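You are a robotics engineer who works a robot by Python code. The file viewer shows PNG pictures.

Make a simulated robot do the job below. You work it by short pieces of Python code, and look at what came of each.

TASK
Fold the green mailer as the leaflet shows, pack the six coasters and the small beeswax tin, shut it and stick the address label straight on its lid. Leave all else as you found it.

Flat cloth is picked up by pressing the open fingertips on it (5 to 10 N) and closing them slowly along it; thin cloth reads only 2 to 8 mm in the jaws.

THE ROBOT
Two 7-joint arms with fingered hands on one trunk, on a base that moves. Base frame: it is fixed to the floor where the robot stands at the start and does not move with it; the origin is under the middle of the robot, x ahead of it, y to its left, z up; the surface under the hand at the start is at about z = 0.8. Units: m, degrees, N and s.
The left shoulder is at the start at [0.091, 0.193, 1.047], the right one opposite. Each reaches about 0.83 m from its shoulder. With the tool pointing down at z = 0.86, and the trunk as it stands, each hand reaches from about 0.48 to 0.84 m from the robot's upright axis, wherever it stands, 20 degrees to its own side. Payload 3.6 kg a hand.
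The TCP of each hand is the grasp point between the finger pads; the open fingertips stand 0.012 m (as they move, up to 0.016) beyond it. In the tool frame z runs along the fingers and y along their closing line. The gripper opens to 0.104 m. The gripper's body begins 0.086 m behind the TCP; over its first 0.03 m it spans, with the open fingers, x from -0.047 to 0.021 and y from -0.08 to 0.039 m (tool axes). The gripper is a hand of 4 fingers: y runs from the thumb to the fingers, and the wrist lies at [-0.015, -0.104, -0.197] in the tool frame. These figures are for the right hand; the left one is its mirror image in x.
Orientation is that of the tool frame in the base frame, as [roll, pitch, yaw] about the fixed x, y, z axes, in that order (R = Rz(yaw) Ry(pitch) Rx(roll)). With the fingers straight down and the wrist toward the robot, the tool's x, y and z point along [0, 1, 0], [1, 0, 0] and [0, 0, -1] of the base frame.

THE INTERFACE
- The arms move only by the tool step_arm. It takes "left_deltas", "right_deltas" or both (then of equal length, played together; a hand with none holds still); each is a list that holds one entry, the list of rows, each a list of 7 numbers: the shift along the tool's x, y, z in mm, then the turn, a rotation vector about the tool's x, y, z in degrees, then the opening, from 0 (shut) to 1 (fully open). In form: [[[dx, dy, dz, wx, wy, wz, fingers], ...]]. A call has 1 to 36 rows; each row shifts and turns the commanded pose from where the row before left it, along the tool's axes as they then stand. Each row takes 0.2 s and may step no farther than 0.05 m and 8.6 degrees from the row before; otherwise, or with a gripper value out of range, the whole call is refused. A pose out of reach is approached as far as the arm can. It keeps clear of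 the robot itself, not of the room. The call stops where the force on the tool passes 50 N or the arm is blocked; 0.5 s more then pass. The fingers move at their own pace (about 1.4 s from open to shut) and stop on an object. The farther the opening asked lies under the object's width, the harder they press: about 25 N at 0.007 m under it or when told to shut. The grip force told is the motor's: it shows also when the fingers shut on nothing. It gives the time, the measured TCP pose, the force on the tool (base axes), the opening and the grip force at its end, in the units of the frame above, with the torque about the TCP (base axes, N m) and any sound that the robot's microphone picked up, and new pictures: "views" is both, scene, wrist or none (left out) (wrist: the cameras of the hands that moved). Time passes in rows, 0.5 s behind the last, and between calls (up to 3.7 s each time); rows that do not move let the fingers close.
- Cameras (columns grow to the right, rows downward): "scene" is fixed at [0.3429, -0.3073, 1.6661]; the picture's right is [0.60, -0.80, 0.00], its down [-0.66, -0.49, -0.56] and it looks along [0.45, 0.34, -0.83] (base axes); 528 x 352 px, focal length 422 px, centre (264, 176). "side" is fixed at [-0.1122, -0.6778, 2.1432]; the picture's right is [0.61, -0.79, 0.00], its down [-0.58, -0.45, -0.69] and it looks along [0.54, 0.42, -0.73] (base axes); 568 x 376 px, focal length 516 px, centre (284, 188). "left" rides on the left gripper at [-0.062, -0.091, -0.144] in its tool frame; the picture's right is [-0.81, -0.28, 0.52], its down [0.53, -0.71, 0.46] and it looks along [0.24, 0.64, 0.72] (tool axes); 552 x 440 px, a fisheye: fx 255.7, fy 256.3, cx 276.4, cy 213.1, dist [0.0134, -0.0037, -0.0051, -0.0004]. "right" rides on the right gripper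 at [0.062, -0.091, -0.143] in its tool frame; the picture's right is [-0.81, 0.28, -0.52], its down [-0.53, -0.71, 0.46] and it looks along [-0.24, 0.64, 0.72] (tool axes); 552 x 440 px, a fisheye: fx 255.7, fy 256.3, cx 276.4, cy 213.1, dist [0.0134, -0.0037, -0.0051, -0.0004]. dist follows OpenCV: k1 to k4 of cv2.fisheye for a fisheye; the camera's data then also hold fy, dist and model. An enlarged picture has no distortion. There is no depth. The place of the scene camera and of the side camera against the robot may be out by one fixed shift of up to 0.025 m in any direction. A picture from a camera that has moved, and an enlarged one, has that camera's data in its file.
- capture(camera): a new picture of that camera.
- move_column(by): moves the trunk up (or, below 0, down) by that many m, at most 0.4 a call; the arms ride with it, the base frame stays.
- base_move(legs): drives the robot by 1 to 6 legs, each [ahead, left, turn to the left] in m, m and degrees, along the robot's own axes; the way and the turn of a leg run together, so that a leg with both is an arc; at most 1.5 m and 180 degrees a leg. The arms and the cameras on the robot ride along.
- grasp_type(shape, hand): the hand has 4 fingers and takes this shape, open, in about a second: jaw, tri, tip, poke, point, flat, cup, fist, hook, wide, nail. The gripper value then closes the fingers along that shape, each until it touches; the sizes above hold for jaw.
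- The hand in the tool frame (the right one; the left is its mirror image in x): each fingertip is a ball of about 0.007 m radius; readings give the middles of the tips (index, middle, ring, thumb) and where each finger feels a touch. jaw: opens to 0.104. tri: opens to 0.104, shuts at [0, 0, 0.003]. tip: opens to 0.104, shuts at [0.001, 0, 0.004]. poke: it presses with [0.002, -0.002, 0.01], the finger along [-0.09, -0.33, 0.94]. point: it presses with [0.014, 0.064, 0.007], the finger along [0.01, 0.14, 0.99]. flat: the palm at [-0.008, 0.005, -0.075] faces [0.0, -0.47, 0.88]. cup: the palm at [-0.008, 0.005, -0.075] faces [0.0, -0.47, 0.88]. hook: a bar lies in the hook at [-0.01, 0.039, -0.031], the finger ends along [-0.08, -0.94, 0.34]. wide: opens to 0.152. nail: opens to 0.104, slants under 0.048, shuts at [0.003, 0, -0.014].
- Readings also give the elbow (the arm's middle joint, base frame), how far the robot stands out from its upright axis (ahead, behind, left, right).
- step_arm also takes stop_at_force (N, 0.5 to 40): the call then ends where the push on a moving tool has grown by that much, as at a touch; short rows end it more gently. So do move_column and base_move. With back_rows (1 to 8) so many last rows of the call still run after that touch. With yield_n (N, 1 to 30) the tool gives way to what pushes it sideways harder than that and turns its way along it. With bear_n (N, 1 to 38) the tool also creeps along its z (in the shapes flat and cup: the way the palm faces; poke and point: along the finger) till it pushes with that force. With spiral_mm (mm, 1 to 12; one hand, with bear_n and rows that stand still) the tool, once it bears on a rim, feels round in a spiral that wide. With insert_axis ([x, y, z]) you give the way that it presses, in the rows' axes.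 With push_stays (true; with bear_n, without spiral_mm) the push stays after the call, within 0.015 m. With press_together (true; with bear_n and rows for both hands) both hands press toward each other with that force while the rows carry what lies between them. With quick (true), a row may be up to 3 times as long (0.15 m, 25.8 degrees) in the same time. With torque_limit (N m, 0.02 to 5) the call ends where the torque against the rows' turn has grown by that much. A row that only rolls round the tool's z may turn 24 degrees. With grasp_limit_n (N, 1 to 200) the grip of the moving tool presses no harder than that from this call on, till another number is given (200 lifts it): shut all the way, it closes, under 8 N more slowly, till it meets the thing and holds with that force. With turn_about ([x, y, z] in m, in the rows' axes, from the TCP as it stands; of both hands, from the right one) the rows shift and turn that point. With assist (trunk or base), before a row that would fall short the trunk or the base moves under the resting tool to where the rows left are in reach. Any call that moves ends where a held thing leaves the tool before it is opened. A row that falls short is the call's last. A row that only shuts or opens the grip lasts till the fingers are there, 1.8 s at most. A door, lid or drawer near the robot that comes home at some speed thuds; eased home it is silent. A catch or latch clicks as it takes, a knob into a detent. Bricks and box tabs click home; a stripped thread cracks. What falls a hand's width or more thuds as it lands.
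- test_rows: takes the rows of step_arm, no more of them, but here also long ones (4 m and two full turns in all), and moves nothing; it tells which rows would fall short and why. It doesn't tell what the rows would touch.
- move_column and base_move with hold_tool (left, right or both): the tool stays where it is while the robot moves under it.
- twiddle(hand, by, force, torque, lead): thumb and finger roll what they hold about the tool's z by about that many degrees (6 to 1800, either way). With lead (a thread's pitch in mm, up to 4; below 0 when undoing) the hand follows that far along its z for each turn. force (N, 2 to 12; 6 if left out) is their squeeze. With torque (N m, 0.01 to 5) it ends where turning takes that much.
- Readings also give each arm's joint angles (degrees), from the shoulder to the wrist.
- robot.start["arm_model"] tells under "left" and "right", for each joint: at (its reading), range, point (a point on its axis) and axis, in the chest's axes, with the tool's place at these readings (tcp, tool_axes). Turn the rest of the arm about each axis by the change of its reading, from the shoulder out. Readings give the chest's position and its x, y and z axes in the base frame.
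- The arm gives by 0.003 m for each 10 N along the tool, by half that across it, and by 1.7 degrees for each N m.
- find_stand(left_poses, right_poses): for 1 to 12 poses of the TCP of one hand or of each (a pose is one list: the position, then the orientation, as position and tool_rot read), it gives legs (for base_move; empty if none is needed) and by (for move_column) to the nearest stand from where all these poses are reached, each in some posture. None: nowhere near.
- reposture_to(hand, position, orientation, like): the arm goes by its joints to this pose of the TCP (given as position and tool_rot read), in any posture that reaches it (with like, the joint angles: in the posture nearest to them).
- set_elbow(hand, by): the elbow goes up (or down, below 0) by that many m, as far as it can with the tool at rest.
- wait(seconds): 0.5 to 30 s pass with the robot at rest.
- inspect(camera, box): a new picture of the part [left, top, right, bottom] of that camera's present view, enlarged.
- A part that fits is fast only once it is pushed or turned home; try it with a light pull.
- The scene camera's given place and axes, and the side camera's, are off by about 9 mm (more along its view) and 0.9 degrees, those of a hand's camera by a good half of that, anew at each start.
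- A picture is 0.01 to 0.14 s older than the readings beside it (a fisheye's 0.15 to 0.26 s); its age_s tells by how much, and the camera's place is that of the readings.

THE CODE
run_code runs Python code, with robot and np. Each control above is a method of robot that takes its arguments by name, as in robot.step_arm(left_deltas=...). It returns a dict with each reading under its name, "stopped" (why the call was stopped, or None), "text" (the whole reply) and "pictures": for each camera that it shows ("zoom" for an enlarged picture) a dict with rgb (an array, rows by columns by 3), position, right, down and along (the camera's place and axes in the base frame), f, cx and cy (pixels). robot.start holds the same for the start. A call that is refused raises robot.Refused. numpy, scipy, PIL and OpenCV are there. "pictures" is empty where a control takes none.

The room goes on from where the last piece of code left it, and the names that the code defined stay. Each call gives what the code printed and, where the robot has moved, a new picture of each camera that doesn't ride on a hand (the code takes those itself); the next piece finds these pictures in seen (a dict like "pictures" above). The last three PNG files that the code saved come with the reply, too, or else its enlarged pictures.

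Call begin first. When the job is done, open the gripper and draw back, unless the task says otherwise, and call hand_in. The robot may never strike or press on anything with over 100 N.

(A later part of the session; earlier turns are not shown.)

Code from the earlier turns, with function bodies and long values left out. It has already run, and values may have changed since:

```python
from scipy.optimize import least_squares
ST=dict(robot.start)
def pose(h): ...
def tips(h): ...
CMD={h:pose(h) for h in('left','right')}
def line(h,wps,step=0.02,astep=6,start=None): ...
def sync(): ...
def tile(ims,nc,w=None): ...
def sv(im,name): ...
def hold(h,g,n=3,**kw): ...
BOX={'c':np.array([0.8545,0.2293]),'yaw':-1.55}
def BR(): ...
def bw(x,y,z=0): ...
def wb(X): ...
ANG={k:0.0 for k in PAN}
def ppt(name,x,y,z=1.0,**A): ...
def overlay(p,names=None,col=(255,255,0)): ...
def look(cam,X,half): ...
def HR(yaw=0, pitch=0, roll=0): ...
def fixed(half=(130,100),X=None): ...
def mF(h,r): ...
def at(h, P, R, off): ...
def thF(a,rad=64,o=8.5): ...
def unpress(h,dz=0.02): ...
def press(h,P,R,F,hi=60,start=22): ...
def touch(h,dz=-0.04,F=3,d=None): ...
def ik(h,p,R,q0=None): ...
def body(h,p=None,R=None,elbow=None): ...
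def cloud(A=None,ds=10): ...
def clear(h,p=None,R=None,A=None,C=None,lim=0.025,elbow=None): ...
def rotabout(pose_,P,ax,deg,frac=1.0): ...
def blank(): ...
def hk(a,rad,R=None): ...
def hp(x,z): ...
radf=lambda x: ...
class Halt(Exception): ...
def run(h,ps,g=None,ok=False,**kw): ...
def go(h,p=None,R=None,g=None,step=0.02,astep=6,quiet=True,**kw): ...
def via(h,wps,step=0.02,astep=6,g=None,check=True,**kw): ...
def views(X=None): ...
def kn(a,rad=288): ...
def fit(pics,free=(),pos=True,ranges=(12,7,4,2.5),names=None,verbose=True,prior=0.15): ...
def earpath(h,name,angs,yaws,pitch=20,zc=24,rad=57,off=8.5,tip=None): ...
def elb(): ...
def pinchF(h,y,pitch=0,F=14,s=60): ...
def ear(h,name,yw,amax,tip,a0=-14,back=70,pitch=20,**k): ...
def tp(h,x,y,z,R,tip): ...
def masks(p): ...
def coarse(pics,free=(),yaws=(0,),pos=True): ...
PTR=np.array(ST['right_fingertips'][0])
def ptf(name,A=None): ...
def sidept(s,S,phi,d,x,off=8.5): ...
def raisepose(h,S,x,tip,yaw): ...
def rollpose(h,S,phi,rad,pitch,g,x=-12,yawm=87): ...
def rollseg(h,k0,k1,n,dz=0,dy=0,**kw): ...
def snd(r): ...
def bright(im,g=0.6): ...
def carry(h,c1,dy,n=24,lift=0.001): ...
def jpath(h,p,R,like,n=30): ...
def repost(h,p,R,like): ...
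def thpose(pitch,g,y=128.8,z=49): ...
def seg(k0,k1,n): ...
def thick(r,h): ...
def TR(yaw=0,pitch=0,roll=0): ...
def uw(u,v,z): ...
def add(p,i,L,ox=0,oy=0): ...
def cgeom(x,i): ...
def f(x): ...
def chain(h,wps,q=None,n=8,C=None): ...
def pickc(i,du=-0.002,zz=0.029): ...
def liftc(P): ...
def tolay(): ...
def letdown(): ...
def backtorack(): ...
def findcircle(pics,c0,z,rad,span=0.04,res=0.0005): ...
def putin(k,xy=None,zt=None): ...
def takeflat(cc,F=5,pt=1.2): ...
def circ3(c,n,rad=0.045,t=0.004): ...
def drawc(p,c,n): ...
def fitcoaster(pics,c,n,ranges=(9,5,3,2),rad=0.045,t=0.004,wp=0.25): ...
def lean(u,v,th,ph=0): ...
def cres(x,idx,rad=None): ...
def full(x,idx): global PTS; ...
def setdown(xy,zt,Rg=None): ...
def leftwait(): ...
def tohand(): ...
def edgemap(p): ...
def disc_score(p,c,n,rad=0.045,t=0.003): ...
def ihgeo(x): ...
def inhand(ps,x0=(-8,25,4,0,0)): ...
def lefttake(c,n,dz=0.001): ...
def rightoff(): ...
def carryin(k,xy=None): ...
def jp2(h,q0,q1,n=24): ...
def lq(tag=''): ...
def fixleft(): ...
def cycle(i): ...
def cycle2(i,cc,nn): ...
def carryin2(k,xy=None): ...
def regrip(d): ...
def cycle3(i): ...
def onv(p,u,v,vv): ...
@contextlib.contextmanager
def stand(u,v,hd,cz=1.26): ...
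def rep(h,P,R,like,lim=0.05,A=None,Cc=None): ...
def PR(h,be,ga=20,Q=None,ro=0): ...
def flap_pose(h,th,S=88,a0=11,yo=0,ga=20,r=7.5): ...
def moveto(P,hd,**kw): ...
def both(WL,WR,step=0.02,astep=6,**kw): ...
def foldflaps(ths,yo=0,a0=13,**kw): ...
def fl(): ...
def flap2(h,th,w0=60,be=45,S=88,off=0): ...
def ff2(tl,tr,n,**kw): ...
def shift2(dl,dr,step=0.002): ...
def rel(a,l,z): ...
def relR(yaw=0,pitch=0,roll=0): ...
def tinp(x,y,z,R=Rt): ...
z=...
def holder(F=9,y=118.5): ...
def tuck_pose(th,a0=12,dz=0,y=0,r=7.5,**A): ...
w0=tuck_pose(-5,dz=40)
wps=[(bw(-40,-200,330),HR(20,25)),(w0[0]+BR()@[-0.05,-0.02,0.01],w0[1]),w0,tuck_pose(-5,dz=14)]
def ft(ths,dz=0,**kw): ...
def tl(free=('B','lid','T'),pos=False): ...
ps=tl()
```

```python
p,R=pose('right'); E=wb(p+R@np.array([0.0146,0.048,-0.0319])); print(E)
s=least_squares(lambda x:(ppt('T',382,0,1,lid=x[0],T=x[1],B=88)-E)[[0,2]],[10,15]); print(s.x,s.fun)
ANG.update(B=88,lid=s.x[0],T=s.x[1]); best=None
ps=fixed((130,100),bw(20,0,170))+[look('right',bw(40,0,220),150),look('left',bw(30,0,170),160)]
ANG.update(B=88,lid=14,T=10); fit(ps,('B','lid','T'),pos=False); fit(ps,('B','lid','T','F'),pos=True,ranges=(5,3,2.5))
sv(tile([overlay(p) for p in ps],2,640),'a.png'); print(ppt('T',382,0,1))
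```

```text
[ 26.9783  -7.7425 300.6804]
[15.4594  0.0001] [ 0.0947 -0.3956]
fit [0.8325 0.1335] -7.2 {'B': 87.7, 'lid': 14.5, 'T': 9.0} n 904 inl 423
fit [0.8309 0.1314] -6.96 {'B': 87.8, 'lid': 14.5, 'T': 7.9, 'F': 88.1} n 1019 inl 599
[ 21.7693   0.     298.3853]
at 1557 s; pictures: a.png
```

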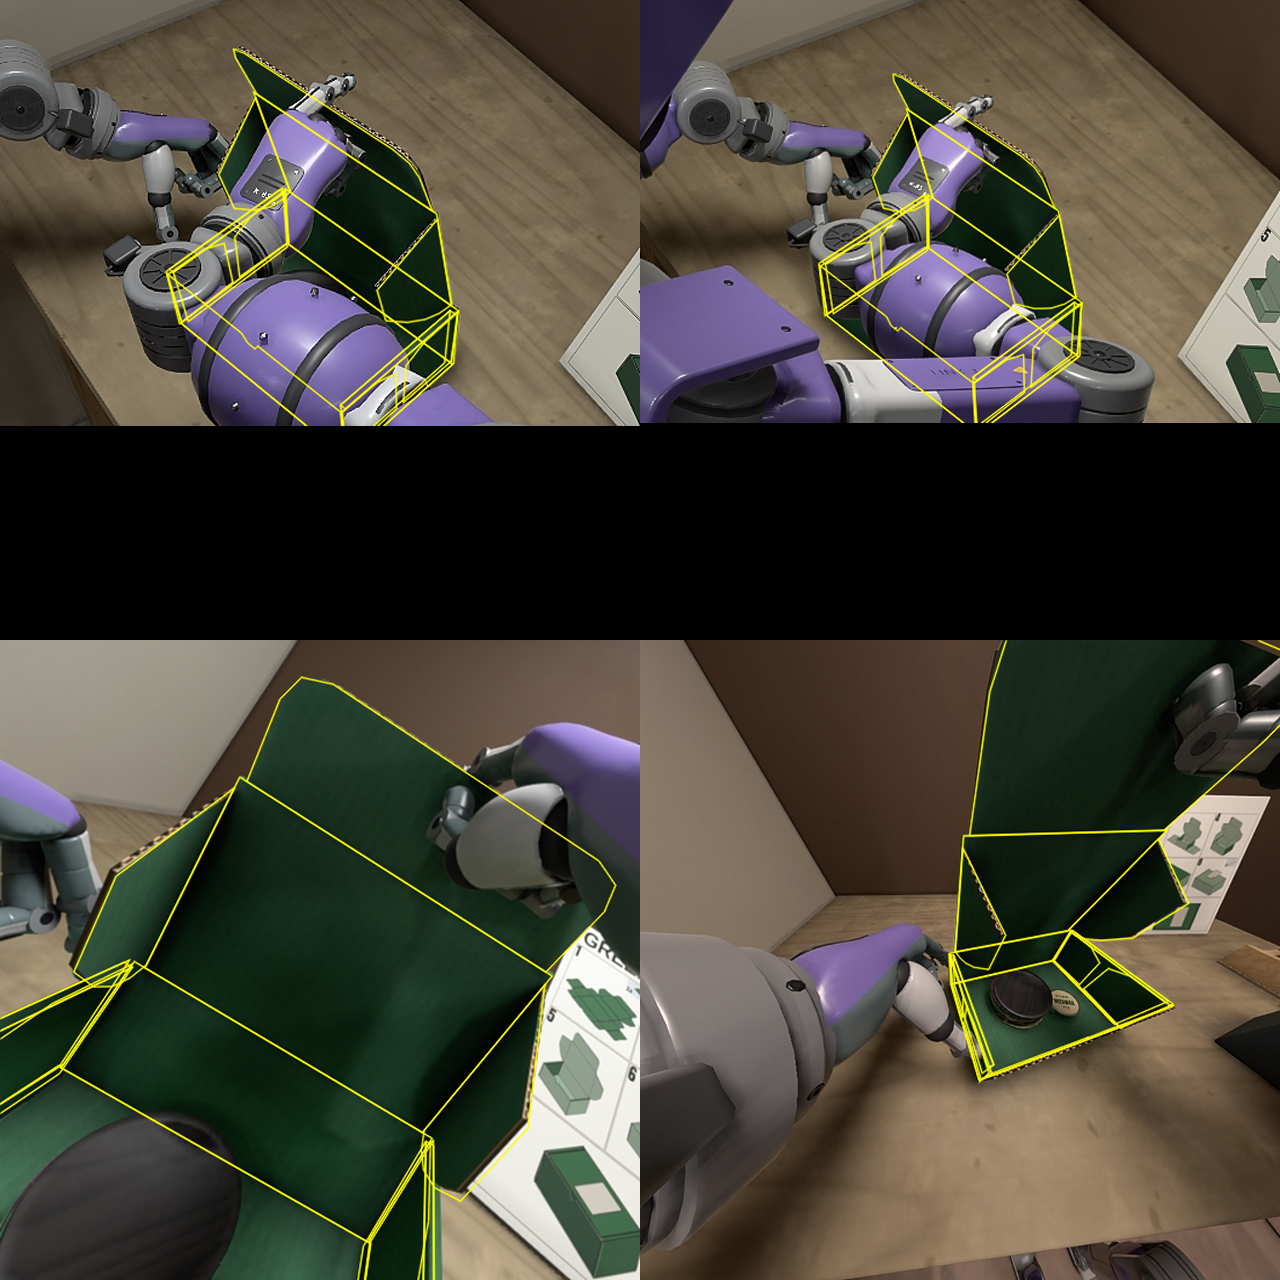

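```python
def rstep(d,step=0.0015,R=None):
    r=go('right',CMD['right'][0]+BR()@np.array(d)/1000,R,step=step,astep=2); r=hold('right',None,3)
    print(d,'FR',(BR().T@np.array(r['right_mean force'])).round(1),'FL',(BR().T@np.array(r.get('left_mean force',r['left_wrist_force']))).round(1),r.get('right_touch'),r['right_fingertips'][0],r['right_fingertips'][3],snd(r)[:-1]); return r
for k in range(5):
    r=rstep([0.5,0,-3.5])
    if abs(r['right_mean force'][2])>22: break
def pinfit():
    p,R=pose('right'); t=ST['right_touch'][0]; E=wb(p+R@np.array(t))+[-2,0,-2]
    s=least_squares(lambda x:(ppt('T',382,0,1,lid=x[0],T=x[1])-E)[[0,2]],[5,35]); print(E,s.x); return s.x
x=pinfit(); ANG.update(lid=x[0],T=x[1]); ps=tl()
```

```text
[0.5, 0, -3.5] FR [-1.6 -1.1  8.9] FL [2.  2.5 5.2] [[0.0135, 0.0493, -0.0338], None, None, [0.0145, 0.0379, -0.0205]] [0.0137, 0.0613, 0.0001] [0.0185, 0.0301, -0.0267] []
[0.5, 0, -3.5] FR [-2.4 -0.7 11.4] FL [2.3 2.6 5.3] [[0.0145, 0.0489, -0.0347], None, None, [0.0138, 0.0375, -0.0199]] [0.014, 0.063, 0.0001] [0.0168, 0.0301, -0.0264] []
[0.5, 0, -3.5] FR [-3.4 -0.4 14.9] FL [2.  2.7 4.9] [[0.0126, 0.0475, -0.0355], None, None, None] [0.014, 0.063, 0.0001] [0.0183, 0.031, -0.0273] []
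[0.5, 0, -3.5] FR [-2.1  0.1  8.3] FL [1.  2.8 5. ] [[0.014, 0.0478, -0.0363], None, None, None] [0.014, 0.0615, -0.0002] [0.0183, 0.031, -0.0273] []
[0.5, 0, -3.5] FR [-1.6 -0.4  6.9] FL [1.8 2.2 5.5] [[0.0129, 0.0472, -0.036], None, None, None] [0.0144, 0.0623, 0.0007] [0.0183, 0.031, -0.0273] []
[ 23.8558  -6.8056 281.9262] [ 2.3285 47.6895]
fit [0.8309 0.1314] -6.96 {'B': 86.3, 'lid': 5.2, 'T': 47.4} n 1073 inl 606
at 1570 s; pictures: scene, side, a.png
```

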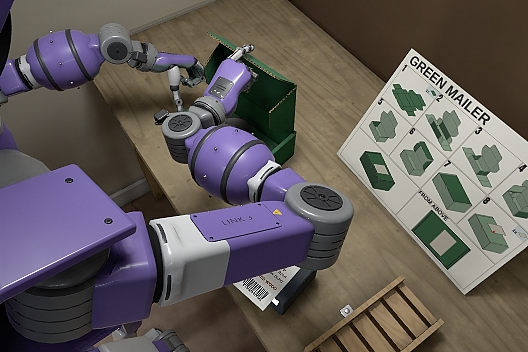

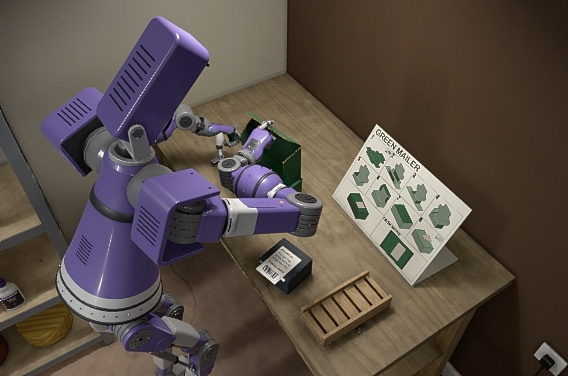

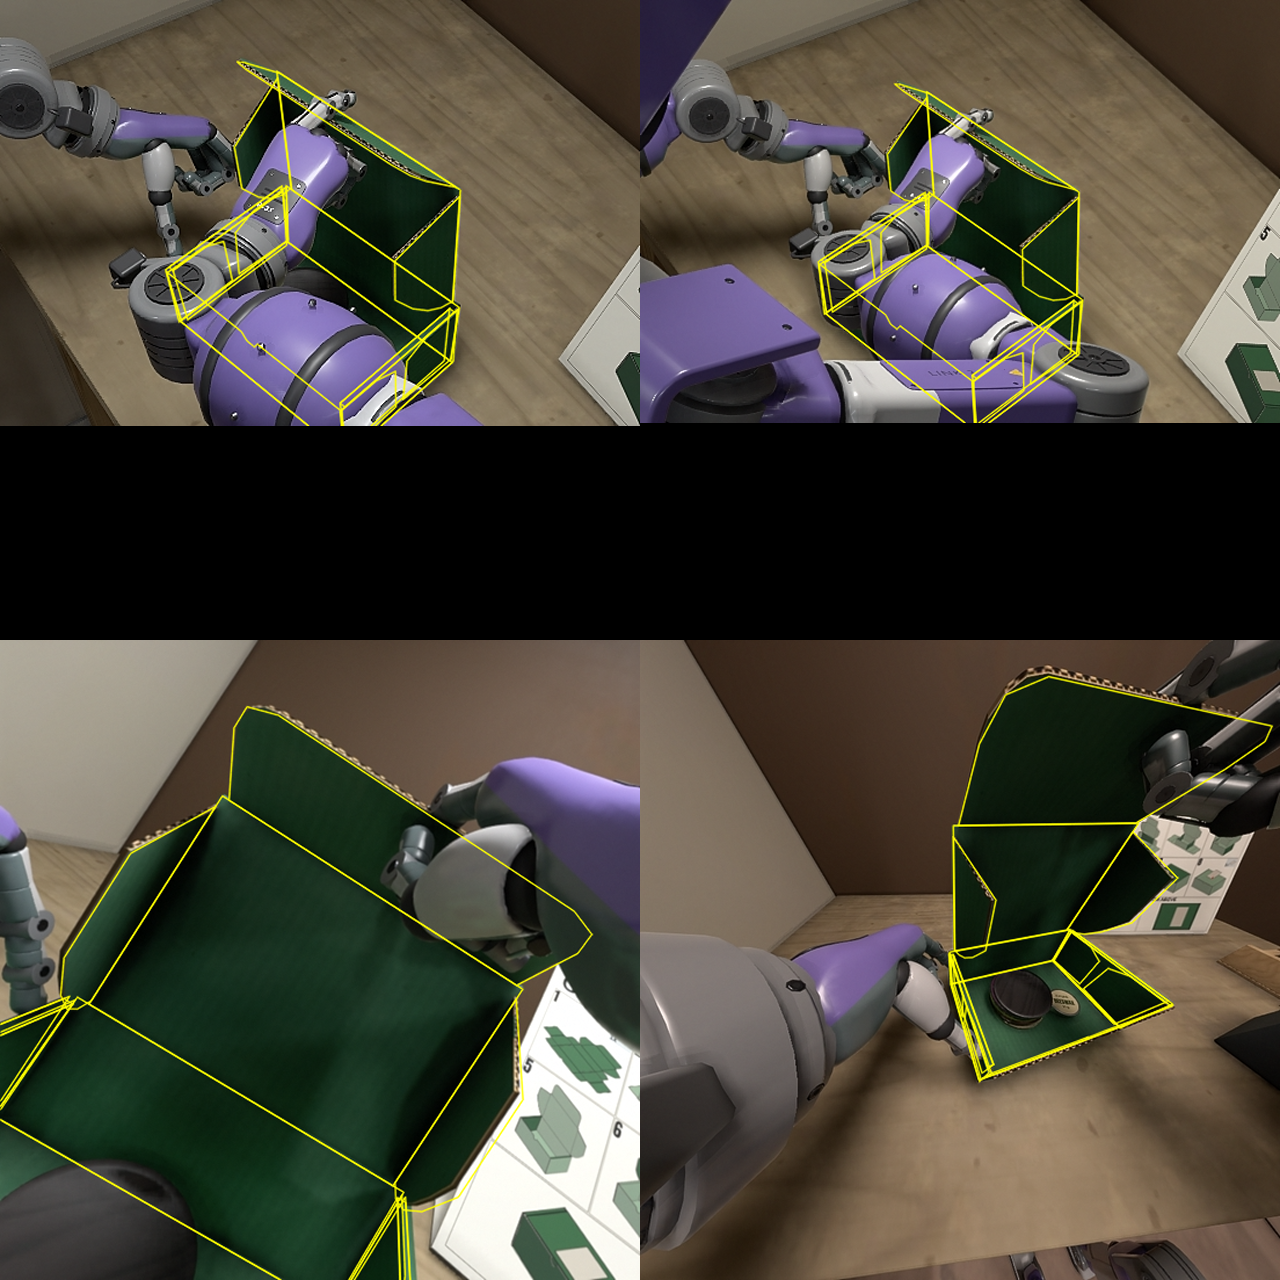

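```python
def tuckX(th,be,a0,r=7.5,**A):
    psi=np.radians(be-8+th+ANG['lid']+ANG['B']-90)
    if psi<np.pi/2: w=74.5+r*np.cos(psi)-a0*np.sin(psi); hh=r*np.sin(psi)+a0*np.cos(psi)
    else: w=74.5-a0-r*(psi-np.pi/2); hh=r
    return ppt('T',307.5+w,0,-0.5-hh,T=th,**A)
X0=tuckX(47.4,41,37); print(X0,wb(tips('right')[0])); p0,R0=CMD['right']
P=[(p0+BR()@(tuckX(t,41,37)-X0)/1000,R0) for t in np.arange(50,83,3)]
for seg in (P[:5],P[5:]):
    r=run('right',seg,quiet=True); print((BR().T@np.array(r['right_wrist_force'])).round(1),r.get('right_touch'),snd(r)[:-1])
ANG['T']=78; ps=tl()
```

```text
[ 57.4535   0.     267.9466] [ 62.384    2.5317 271.4501]
[-1.4 -0.6  5.3] [[0.0128, 0.0486, -0.036], None, None, None] []
[-1.3  0.1  4. ] [[0.013, 0.0456, -0.038], None, None, None] []
fit [0.8309 0.1314] -6.96 {'B': 85.9, 'lid': 5.3, 'T': 74.2} n 1069 inl 632
at 1575 s; pictures: scene, side, a.png
```

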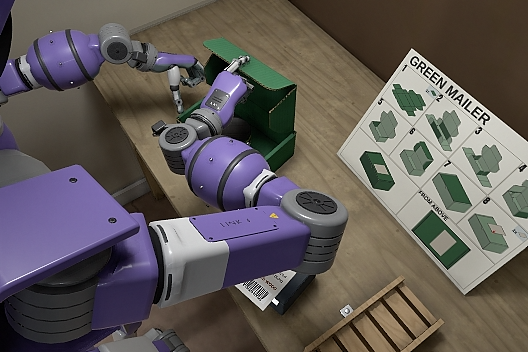

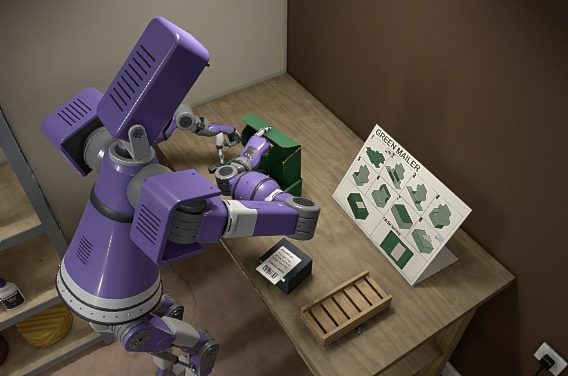

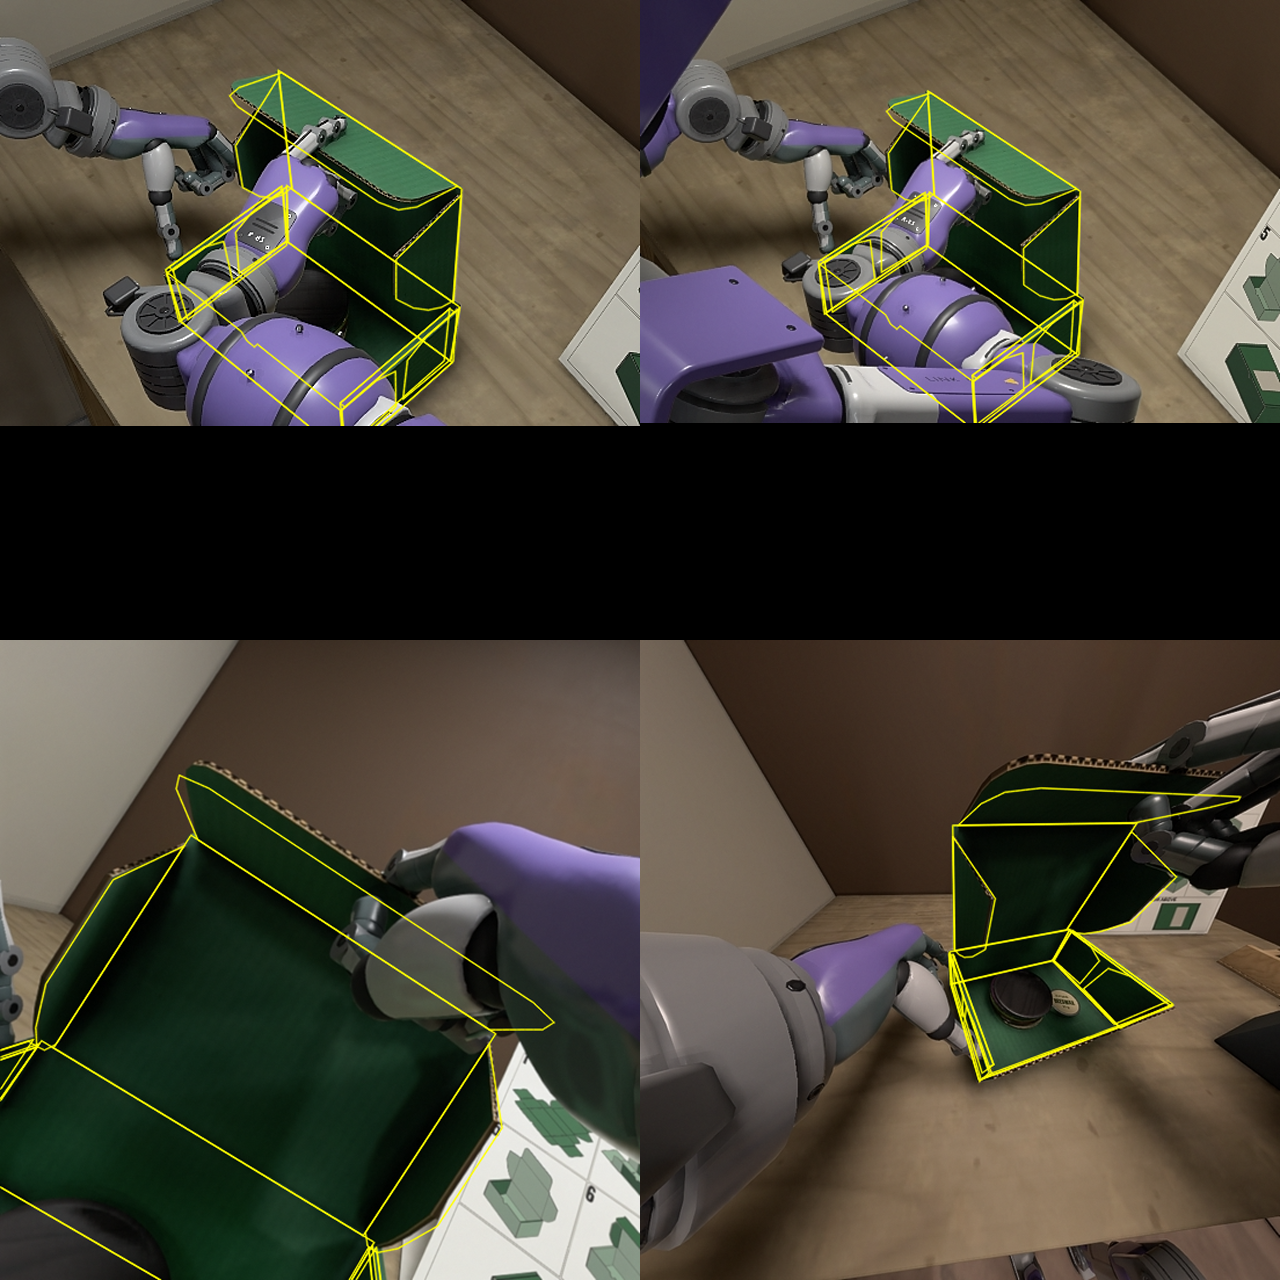

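```python
p0,R0=CMD['right']
r=run('right',line('right',[(p0+BR()@[0.002,0,0.018],R0),(p0+BR()@[0.0,0,0.032],R0),(p0+BR()@[-0.02,0,0.047],R0),(p0+BR()@[-0.04,0,0.06],R0)],0.004),quiet=True); print(r.get('right_touch'),snd(r)[:-1])
ANG['T']=45; ps=tl(('B','lid','T','F','Wl','Wr'),True)
```

```text
None []
fit [0.8316 0.1311] -6.59 {'B': 87.4, 'lid': 2.0, 'T': 47.6, 'F': 87.7, 'Wl': 101.4, 'Wr': 101.0} n 1263 inl 694
at 1582 s; pictures: scene, side, a.png
```

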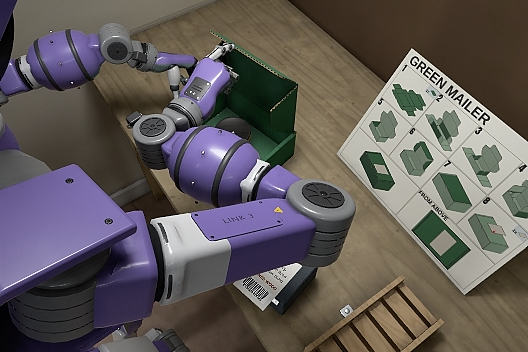

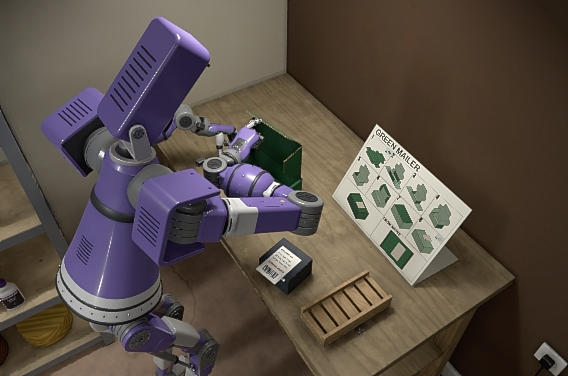

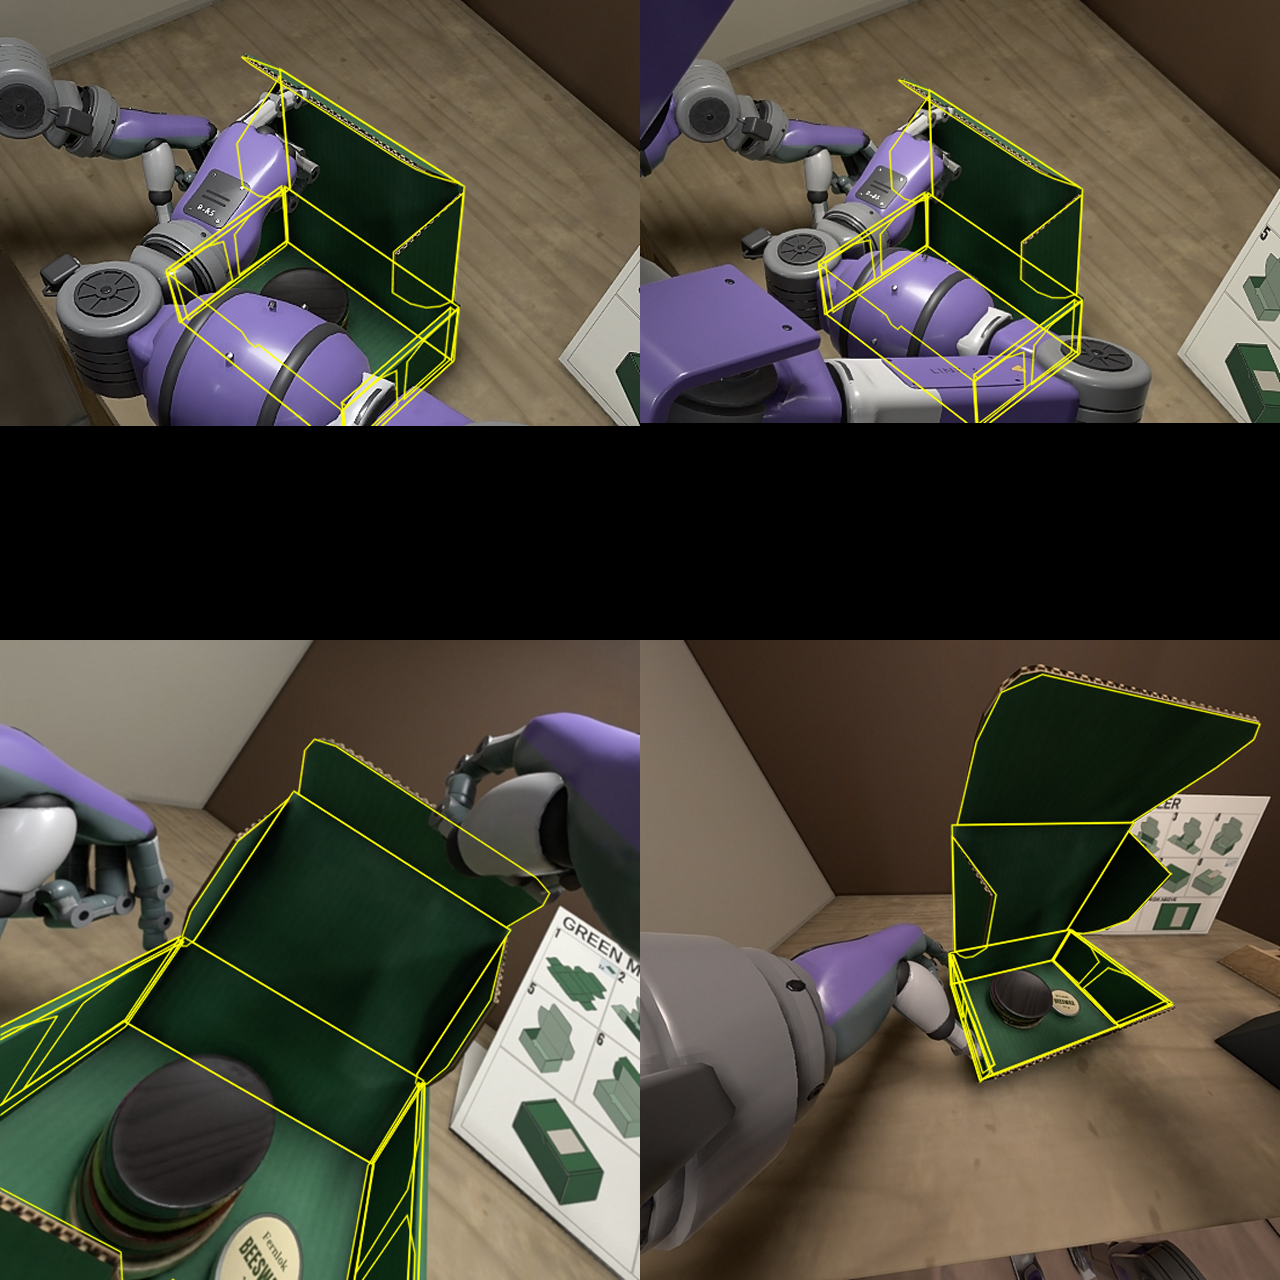

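```python
def tuck2(th,off=0,be=66,w0=62):
    w=w0-7.5*np.radians(max(th-47,0)); R=HR(12,90-be)
    return at('right',bw(*ppt('T',307.5+w,0,-9-off,T=th)),R,PTR),R
ANG.update(B=86.5,lid=3)
wps=[(CMD['right'][0]+[0,0,0.02],CMD['right'][1]),tuck2(47,25),tuck2(47,5)]; print([clear('right',*w,lim=0.03) for w in wps])
via('right',wps,0.012,4)
for seg in (np.arange(46,75,4),np.arange(78,102,4)):
    r=run('right',[tuck2(t) for t in seg],quiet=True); print(seg[-1],(BR().T@np.array(r['right_wrist_force'])).round(1),r.get('right_touch'),snd(r)[:-1])
ANG['T']=96; ps=tl()
```

```text
[{}, {}, {}]
74 [ 0.2 -0.5  2. ] [[0.0154, 0.0585, 0.0023], None, None, None] []
98 [-2.4 -0.9  6.2] [[0.0144, 0.0623, 0.0041], None, None, None] []
fit [0.8316 0.1311] -6.59 {'B': 86.7, 'lid': 9.1, 'T': 80.5} n 1024 inl 558
at 1591 s; pictures: scene, side, a.png
```

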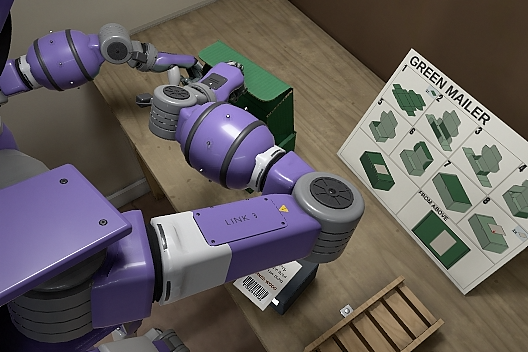

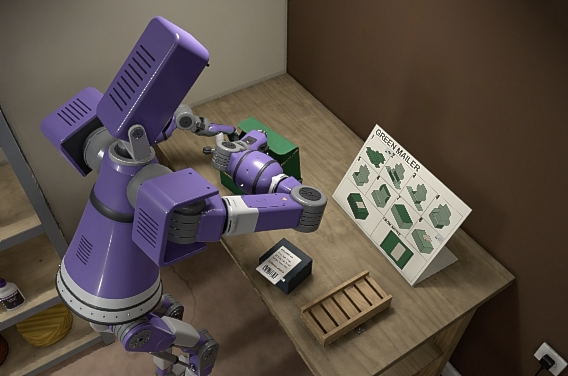

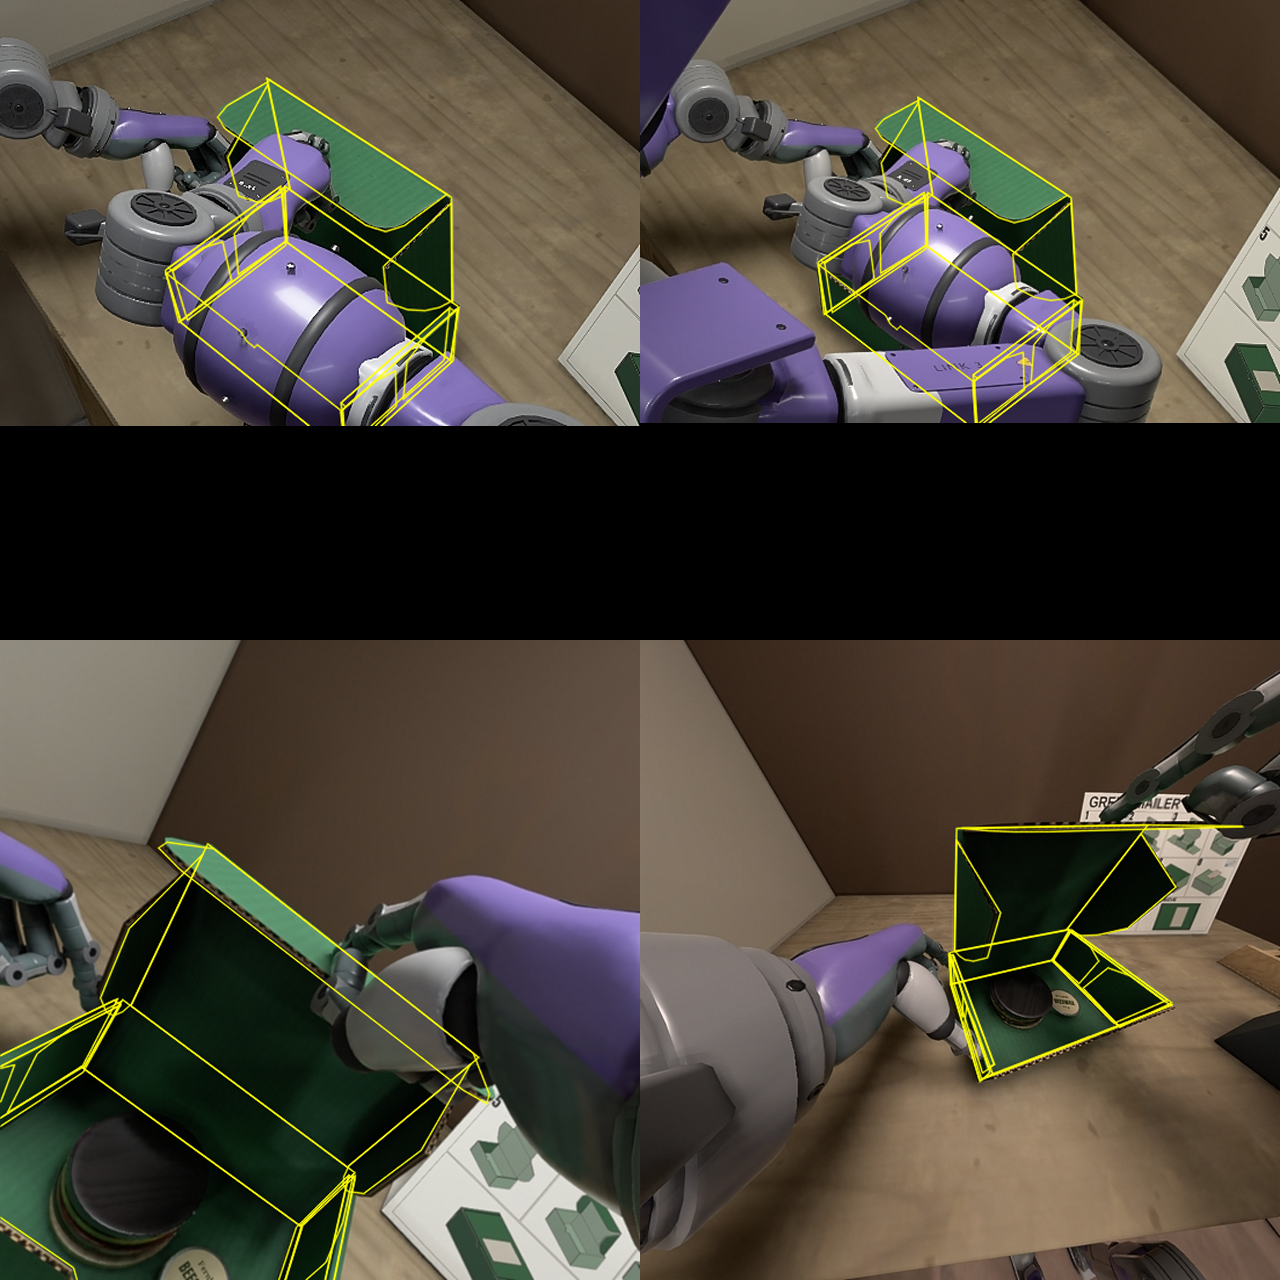

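```python
def onT(X):
    R,t=ptf('T'); v=R.T@(X-t); return v[0]-307.5,v[1],v[2]
w_,y_,h_=onT(wb(tips('right')[0])); print(w_,y_,h_,ANG['lid'],ANG['T'])
def arc(ph,th,w,be): 
    R=HR(12,90-be); return at('right',bw(*ppt('T',307.5+w,y_,h_,T=th,lid=ph)),R,np.array(ST['right_fingertips'][0])),R
l0,t0=ANG['lid'],ANG['T']; off=CMD['right'][0]-arc(l0,t0,w_,66)[0]; print(off)
P=[]
for k in np.linspace(0,1,16)[1:]:
    p,R=arc(l0+(45-l0)*k,t0+(76-t0)*k,w_-2.5*k,66-10*k); P.append((p+off,R))
for seg in (P[:5],P[5:10],P[10:]):
    r=run('right',seg,quiet=True); print((BR().T@np.array(r['right_wrist_force'])).round(1),(BR().T@np.array(r['left_wrist_force'])).round(1),r.get('right_touch'),snd(r)[:-1])
    if np.linalg.norm(r['right_wrist_force'])>13: raise Halt('force')
ANG.update(lid=44,T=76)
def tl(free=('B','lid','T'),pos=False,X=(0,0,120)):
    ps=fixed((110,85),bw(*X))+[look('right',bw(*X),150),look('left',bw(*X),150)]
    fit(ps,free,pos=pos); sv(tile([overlay(p) for p in ps],2,640),'a.png'); return ps
ps=tl()
```

```text
39.46101139893733 1.4323039124387813 -7.008101201333046 9.075135299211572 80.4560202874713
[ 0.0014 -0.0002 -0.0061]
[-0.3  0.3  3.6] [-0.2  2.4  6.5] [[0.0132, 0.0607, 0.0047], None, None, None] []
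[-0.8 -0.5  2.9] [0.8 2.4 5.2] [[0.0131, 0.0606, 0.0052], None, None, None] ['heard: click, click']
[-1.5 -0.7  3.2] [2.3 2.7 5.7] [[0.0115, 0.0638, 0.0044], None, None, None] []
fit [0.8316 0.1311] -6.59 {'B': 88.4, 'lid': 43.1, 'T': 79.7} n 1217 inl 722
at 1598 s; pictures: scene, side, a.png
```

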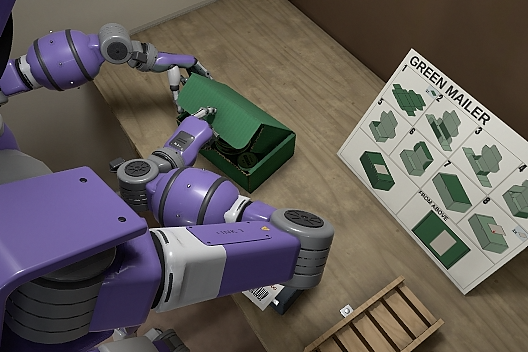

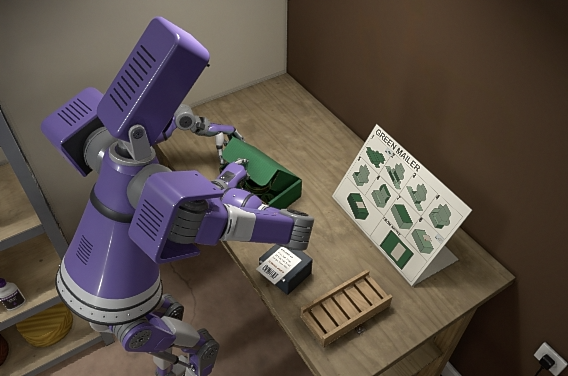

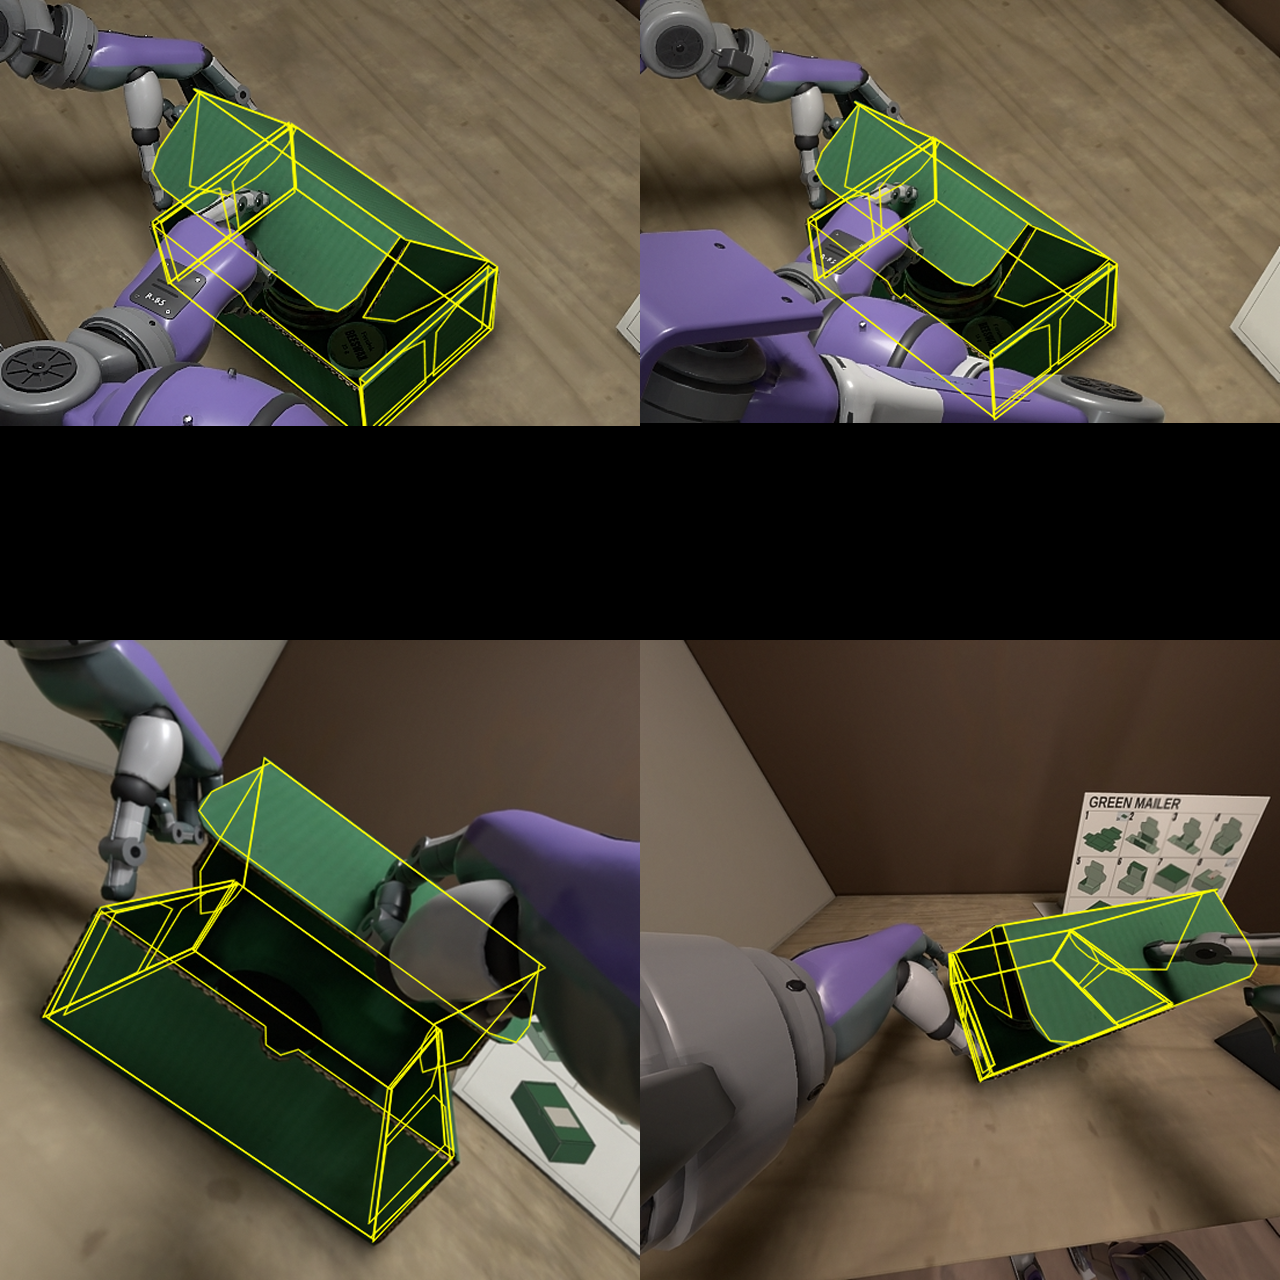

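```python
ANG['F']=85
w_,y_,h_=onT(wb(tips('right')[0])); print(w_,y_,h_,ANG['lid'],ANG['T'])
l0,t0=ANG['lid'],ANG['T']; off=CMD['right'][0]-arc(l0,t0,w_,56)[0]; print(off)
P=[]
for k in np.linspace(0,1,11)[1:]:
    p,R=arc(l0+(55-l0)*k,t0+(101-t0)*k,w_-3*k,56-7*k); P.append((p+off,R))
print(clear('right',*P[-1],A={'lid':55,'T':101},lim=0.03))
for seg in (P[:5],P[5:]):
    r=run('right',seg,quiet=True); print((BR().T@np.array(r['right_wrist_force'])).round(1),(BR().T@np.array(r['left_wrist_force'])).round(1),r.get('right_touch'),snd(r)[:-1])
    if np.linalg.norm(r['right_wrist_force'])>13: raise Halt('force')
ANG.update(lid=54,T=98)
ps=tl(('B','lid','T','F'),True,X=(-30,0,100)); print(ppt('T',382,0,0),ppt('F',-157.5,50,2),onT(wb(tips('right')[0])))
```

```text
38.82423940419483 0.33772956991116354 -2.778334797428795 43.1353501734303 79.72492050502593
[ 0.0003  0.0003 -0.0021]
{}
[-4.3 -0.4  2.9] [0.7 3.1 5.4] [[0.0102, 0.069, 0.0044], None, None, None] []
[-3.6 -1.6  2.9] [0.8 1.9 5.3] [[0.0099, 0.0687, 0.0046], None, None, None] []
fit [0.8328 0.1294] -5.51 {'B': 87.4, 'lid': 56.0, 'T': 99.6, 'F': 88.8} n 1461 inl 1071
[-75.0172   0.     105.5008] [-77.1417  50.      82.0036] (np.float64(36.87946595290276), np.float64(1.7494551957927333), np.float64(-5.482070748627256))
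at 1603 s; pictures: scene, side, a.png
```

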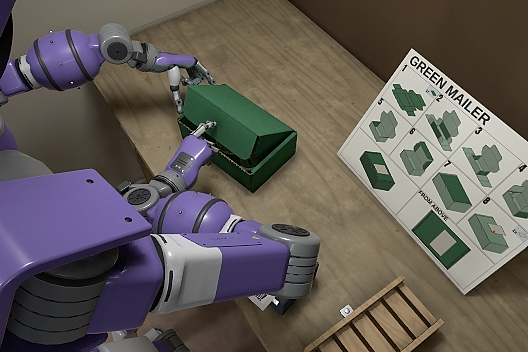

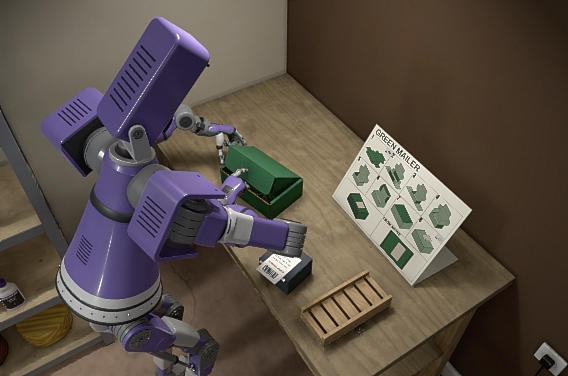

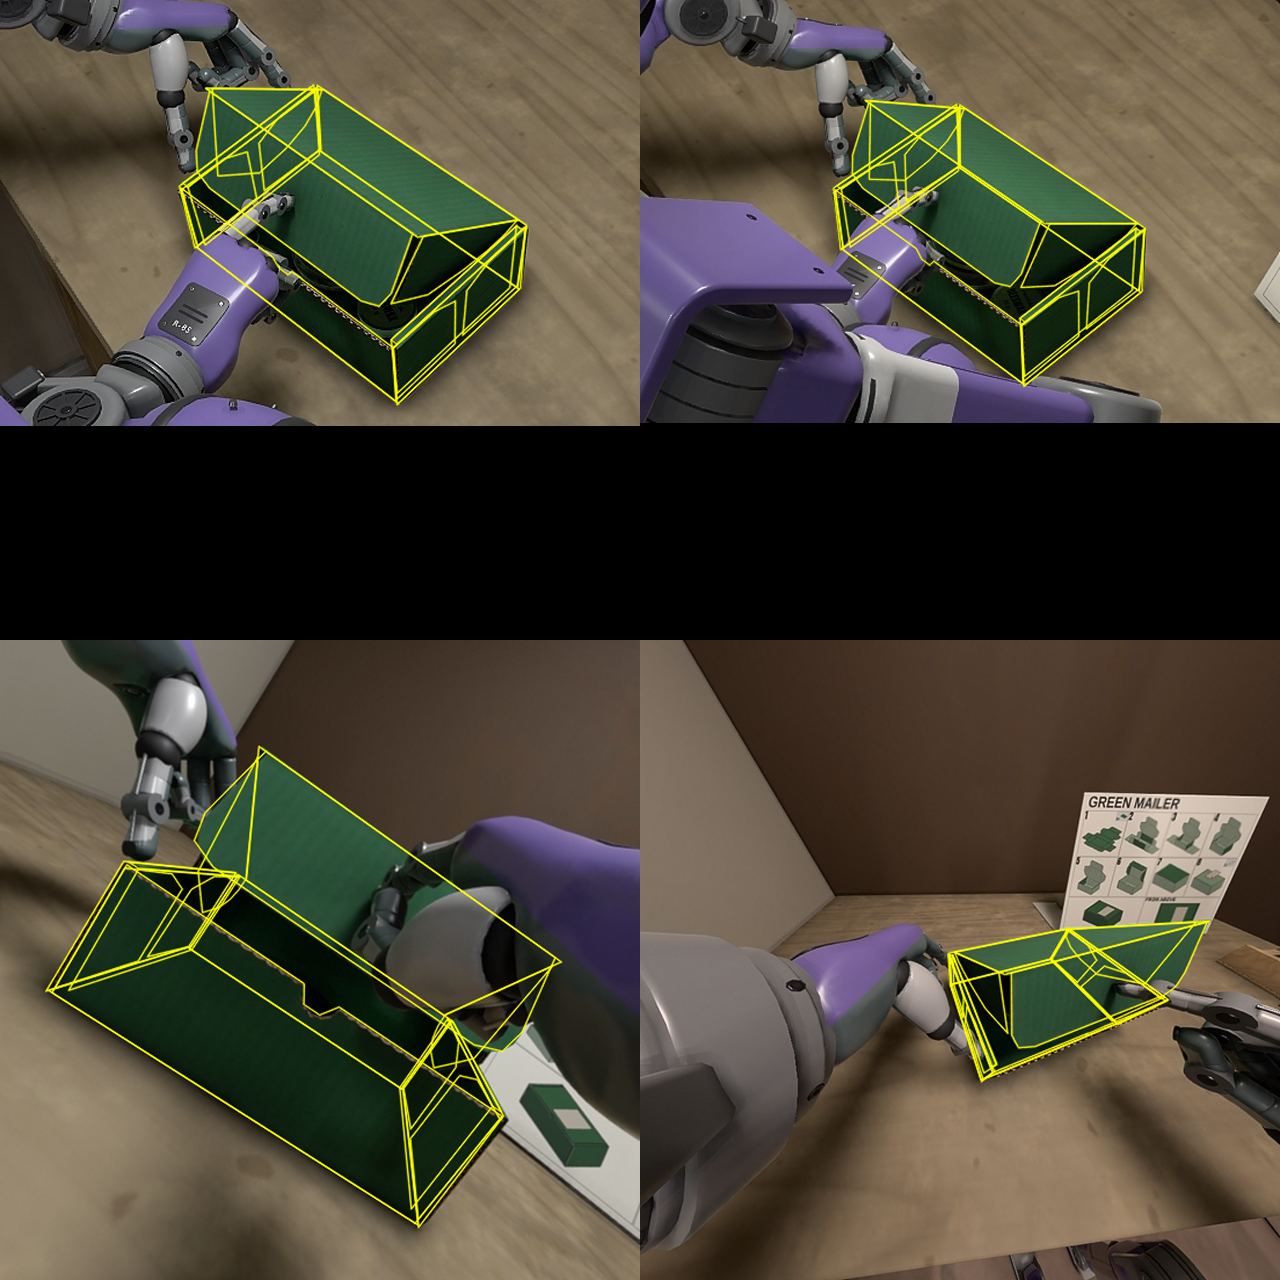

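```python
def arcto(l1,t1,n,be0,be1,dw=0):
    global w_,y_,h_
    w_,y_,h_=onT(wb(tips('right')[0])); l0,t0=ANG['lid'],ANG['T']; off=CMD['right'][0]-arc(l0,t0,w_,be0)[0]; P=[]
    for k in np.linspace(0,1,n+1)[1:]:
        p,R=arc(l0+(l1-l0)*k,t0+(t1-t0)*k,w_+dw*k,be0+(be1-be0)*k); P.append((p+off,R))
    r=run('right',P,quiet=True); print((BR().T@np.array(r['right_wrist_force'])).round(1),(BR().T@np.array(r['left_wrist_force'])).round(1),r.get('right_touch'),snd(r)[:-1]); ANG.update(lid=l1,T=t1); return r
arcto(62,104,6,49,47,-1)
ps=tl(('B','lid','T','F'),True,X=(-30,0,100)); print(ppt('T',382,0,0),ppt('F',-157.5,50,2),onT(wb(tips('right')[0])))
z=[look('scene',bw(-78,-85,85),24),look('scene',bw(-78,85,85),24),look('left',bw(-78,85,85),40),look('right',bw(-78,85,85),45)]
sv(tile([bright(p['rgb']) for p in z],2,600),'b.png')
```

```text
[-2.7  0.1  1.3] [0.5 2.8 4.8] [[0.0106, 0.0685, 0.0051], None, None, None] []
fit [0.8349 0.1276] -4.39 {'B': 87.4, 'lid': 59.6, 'T': 96.7, 'F': 88.8} n 1366 inl 980
[-79.6172   0.      97.3544] [-77.2355  50.      82.0028] (np.float64(44.26723257857003), np.float64(6.967611924612255), np.float64(-2.69062485474076))
at 1610 s; pictures: scene, side, a.png, b.png
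```

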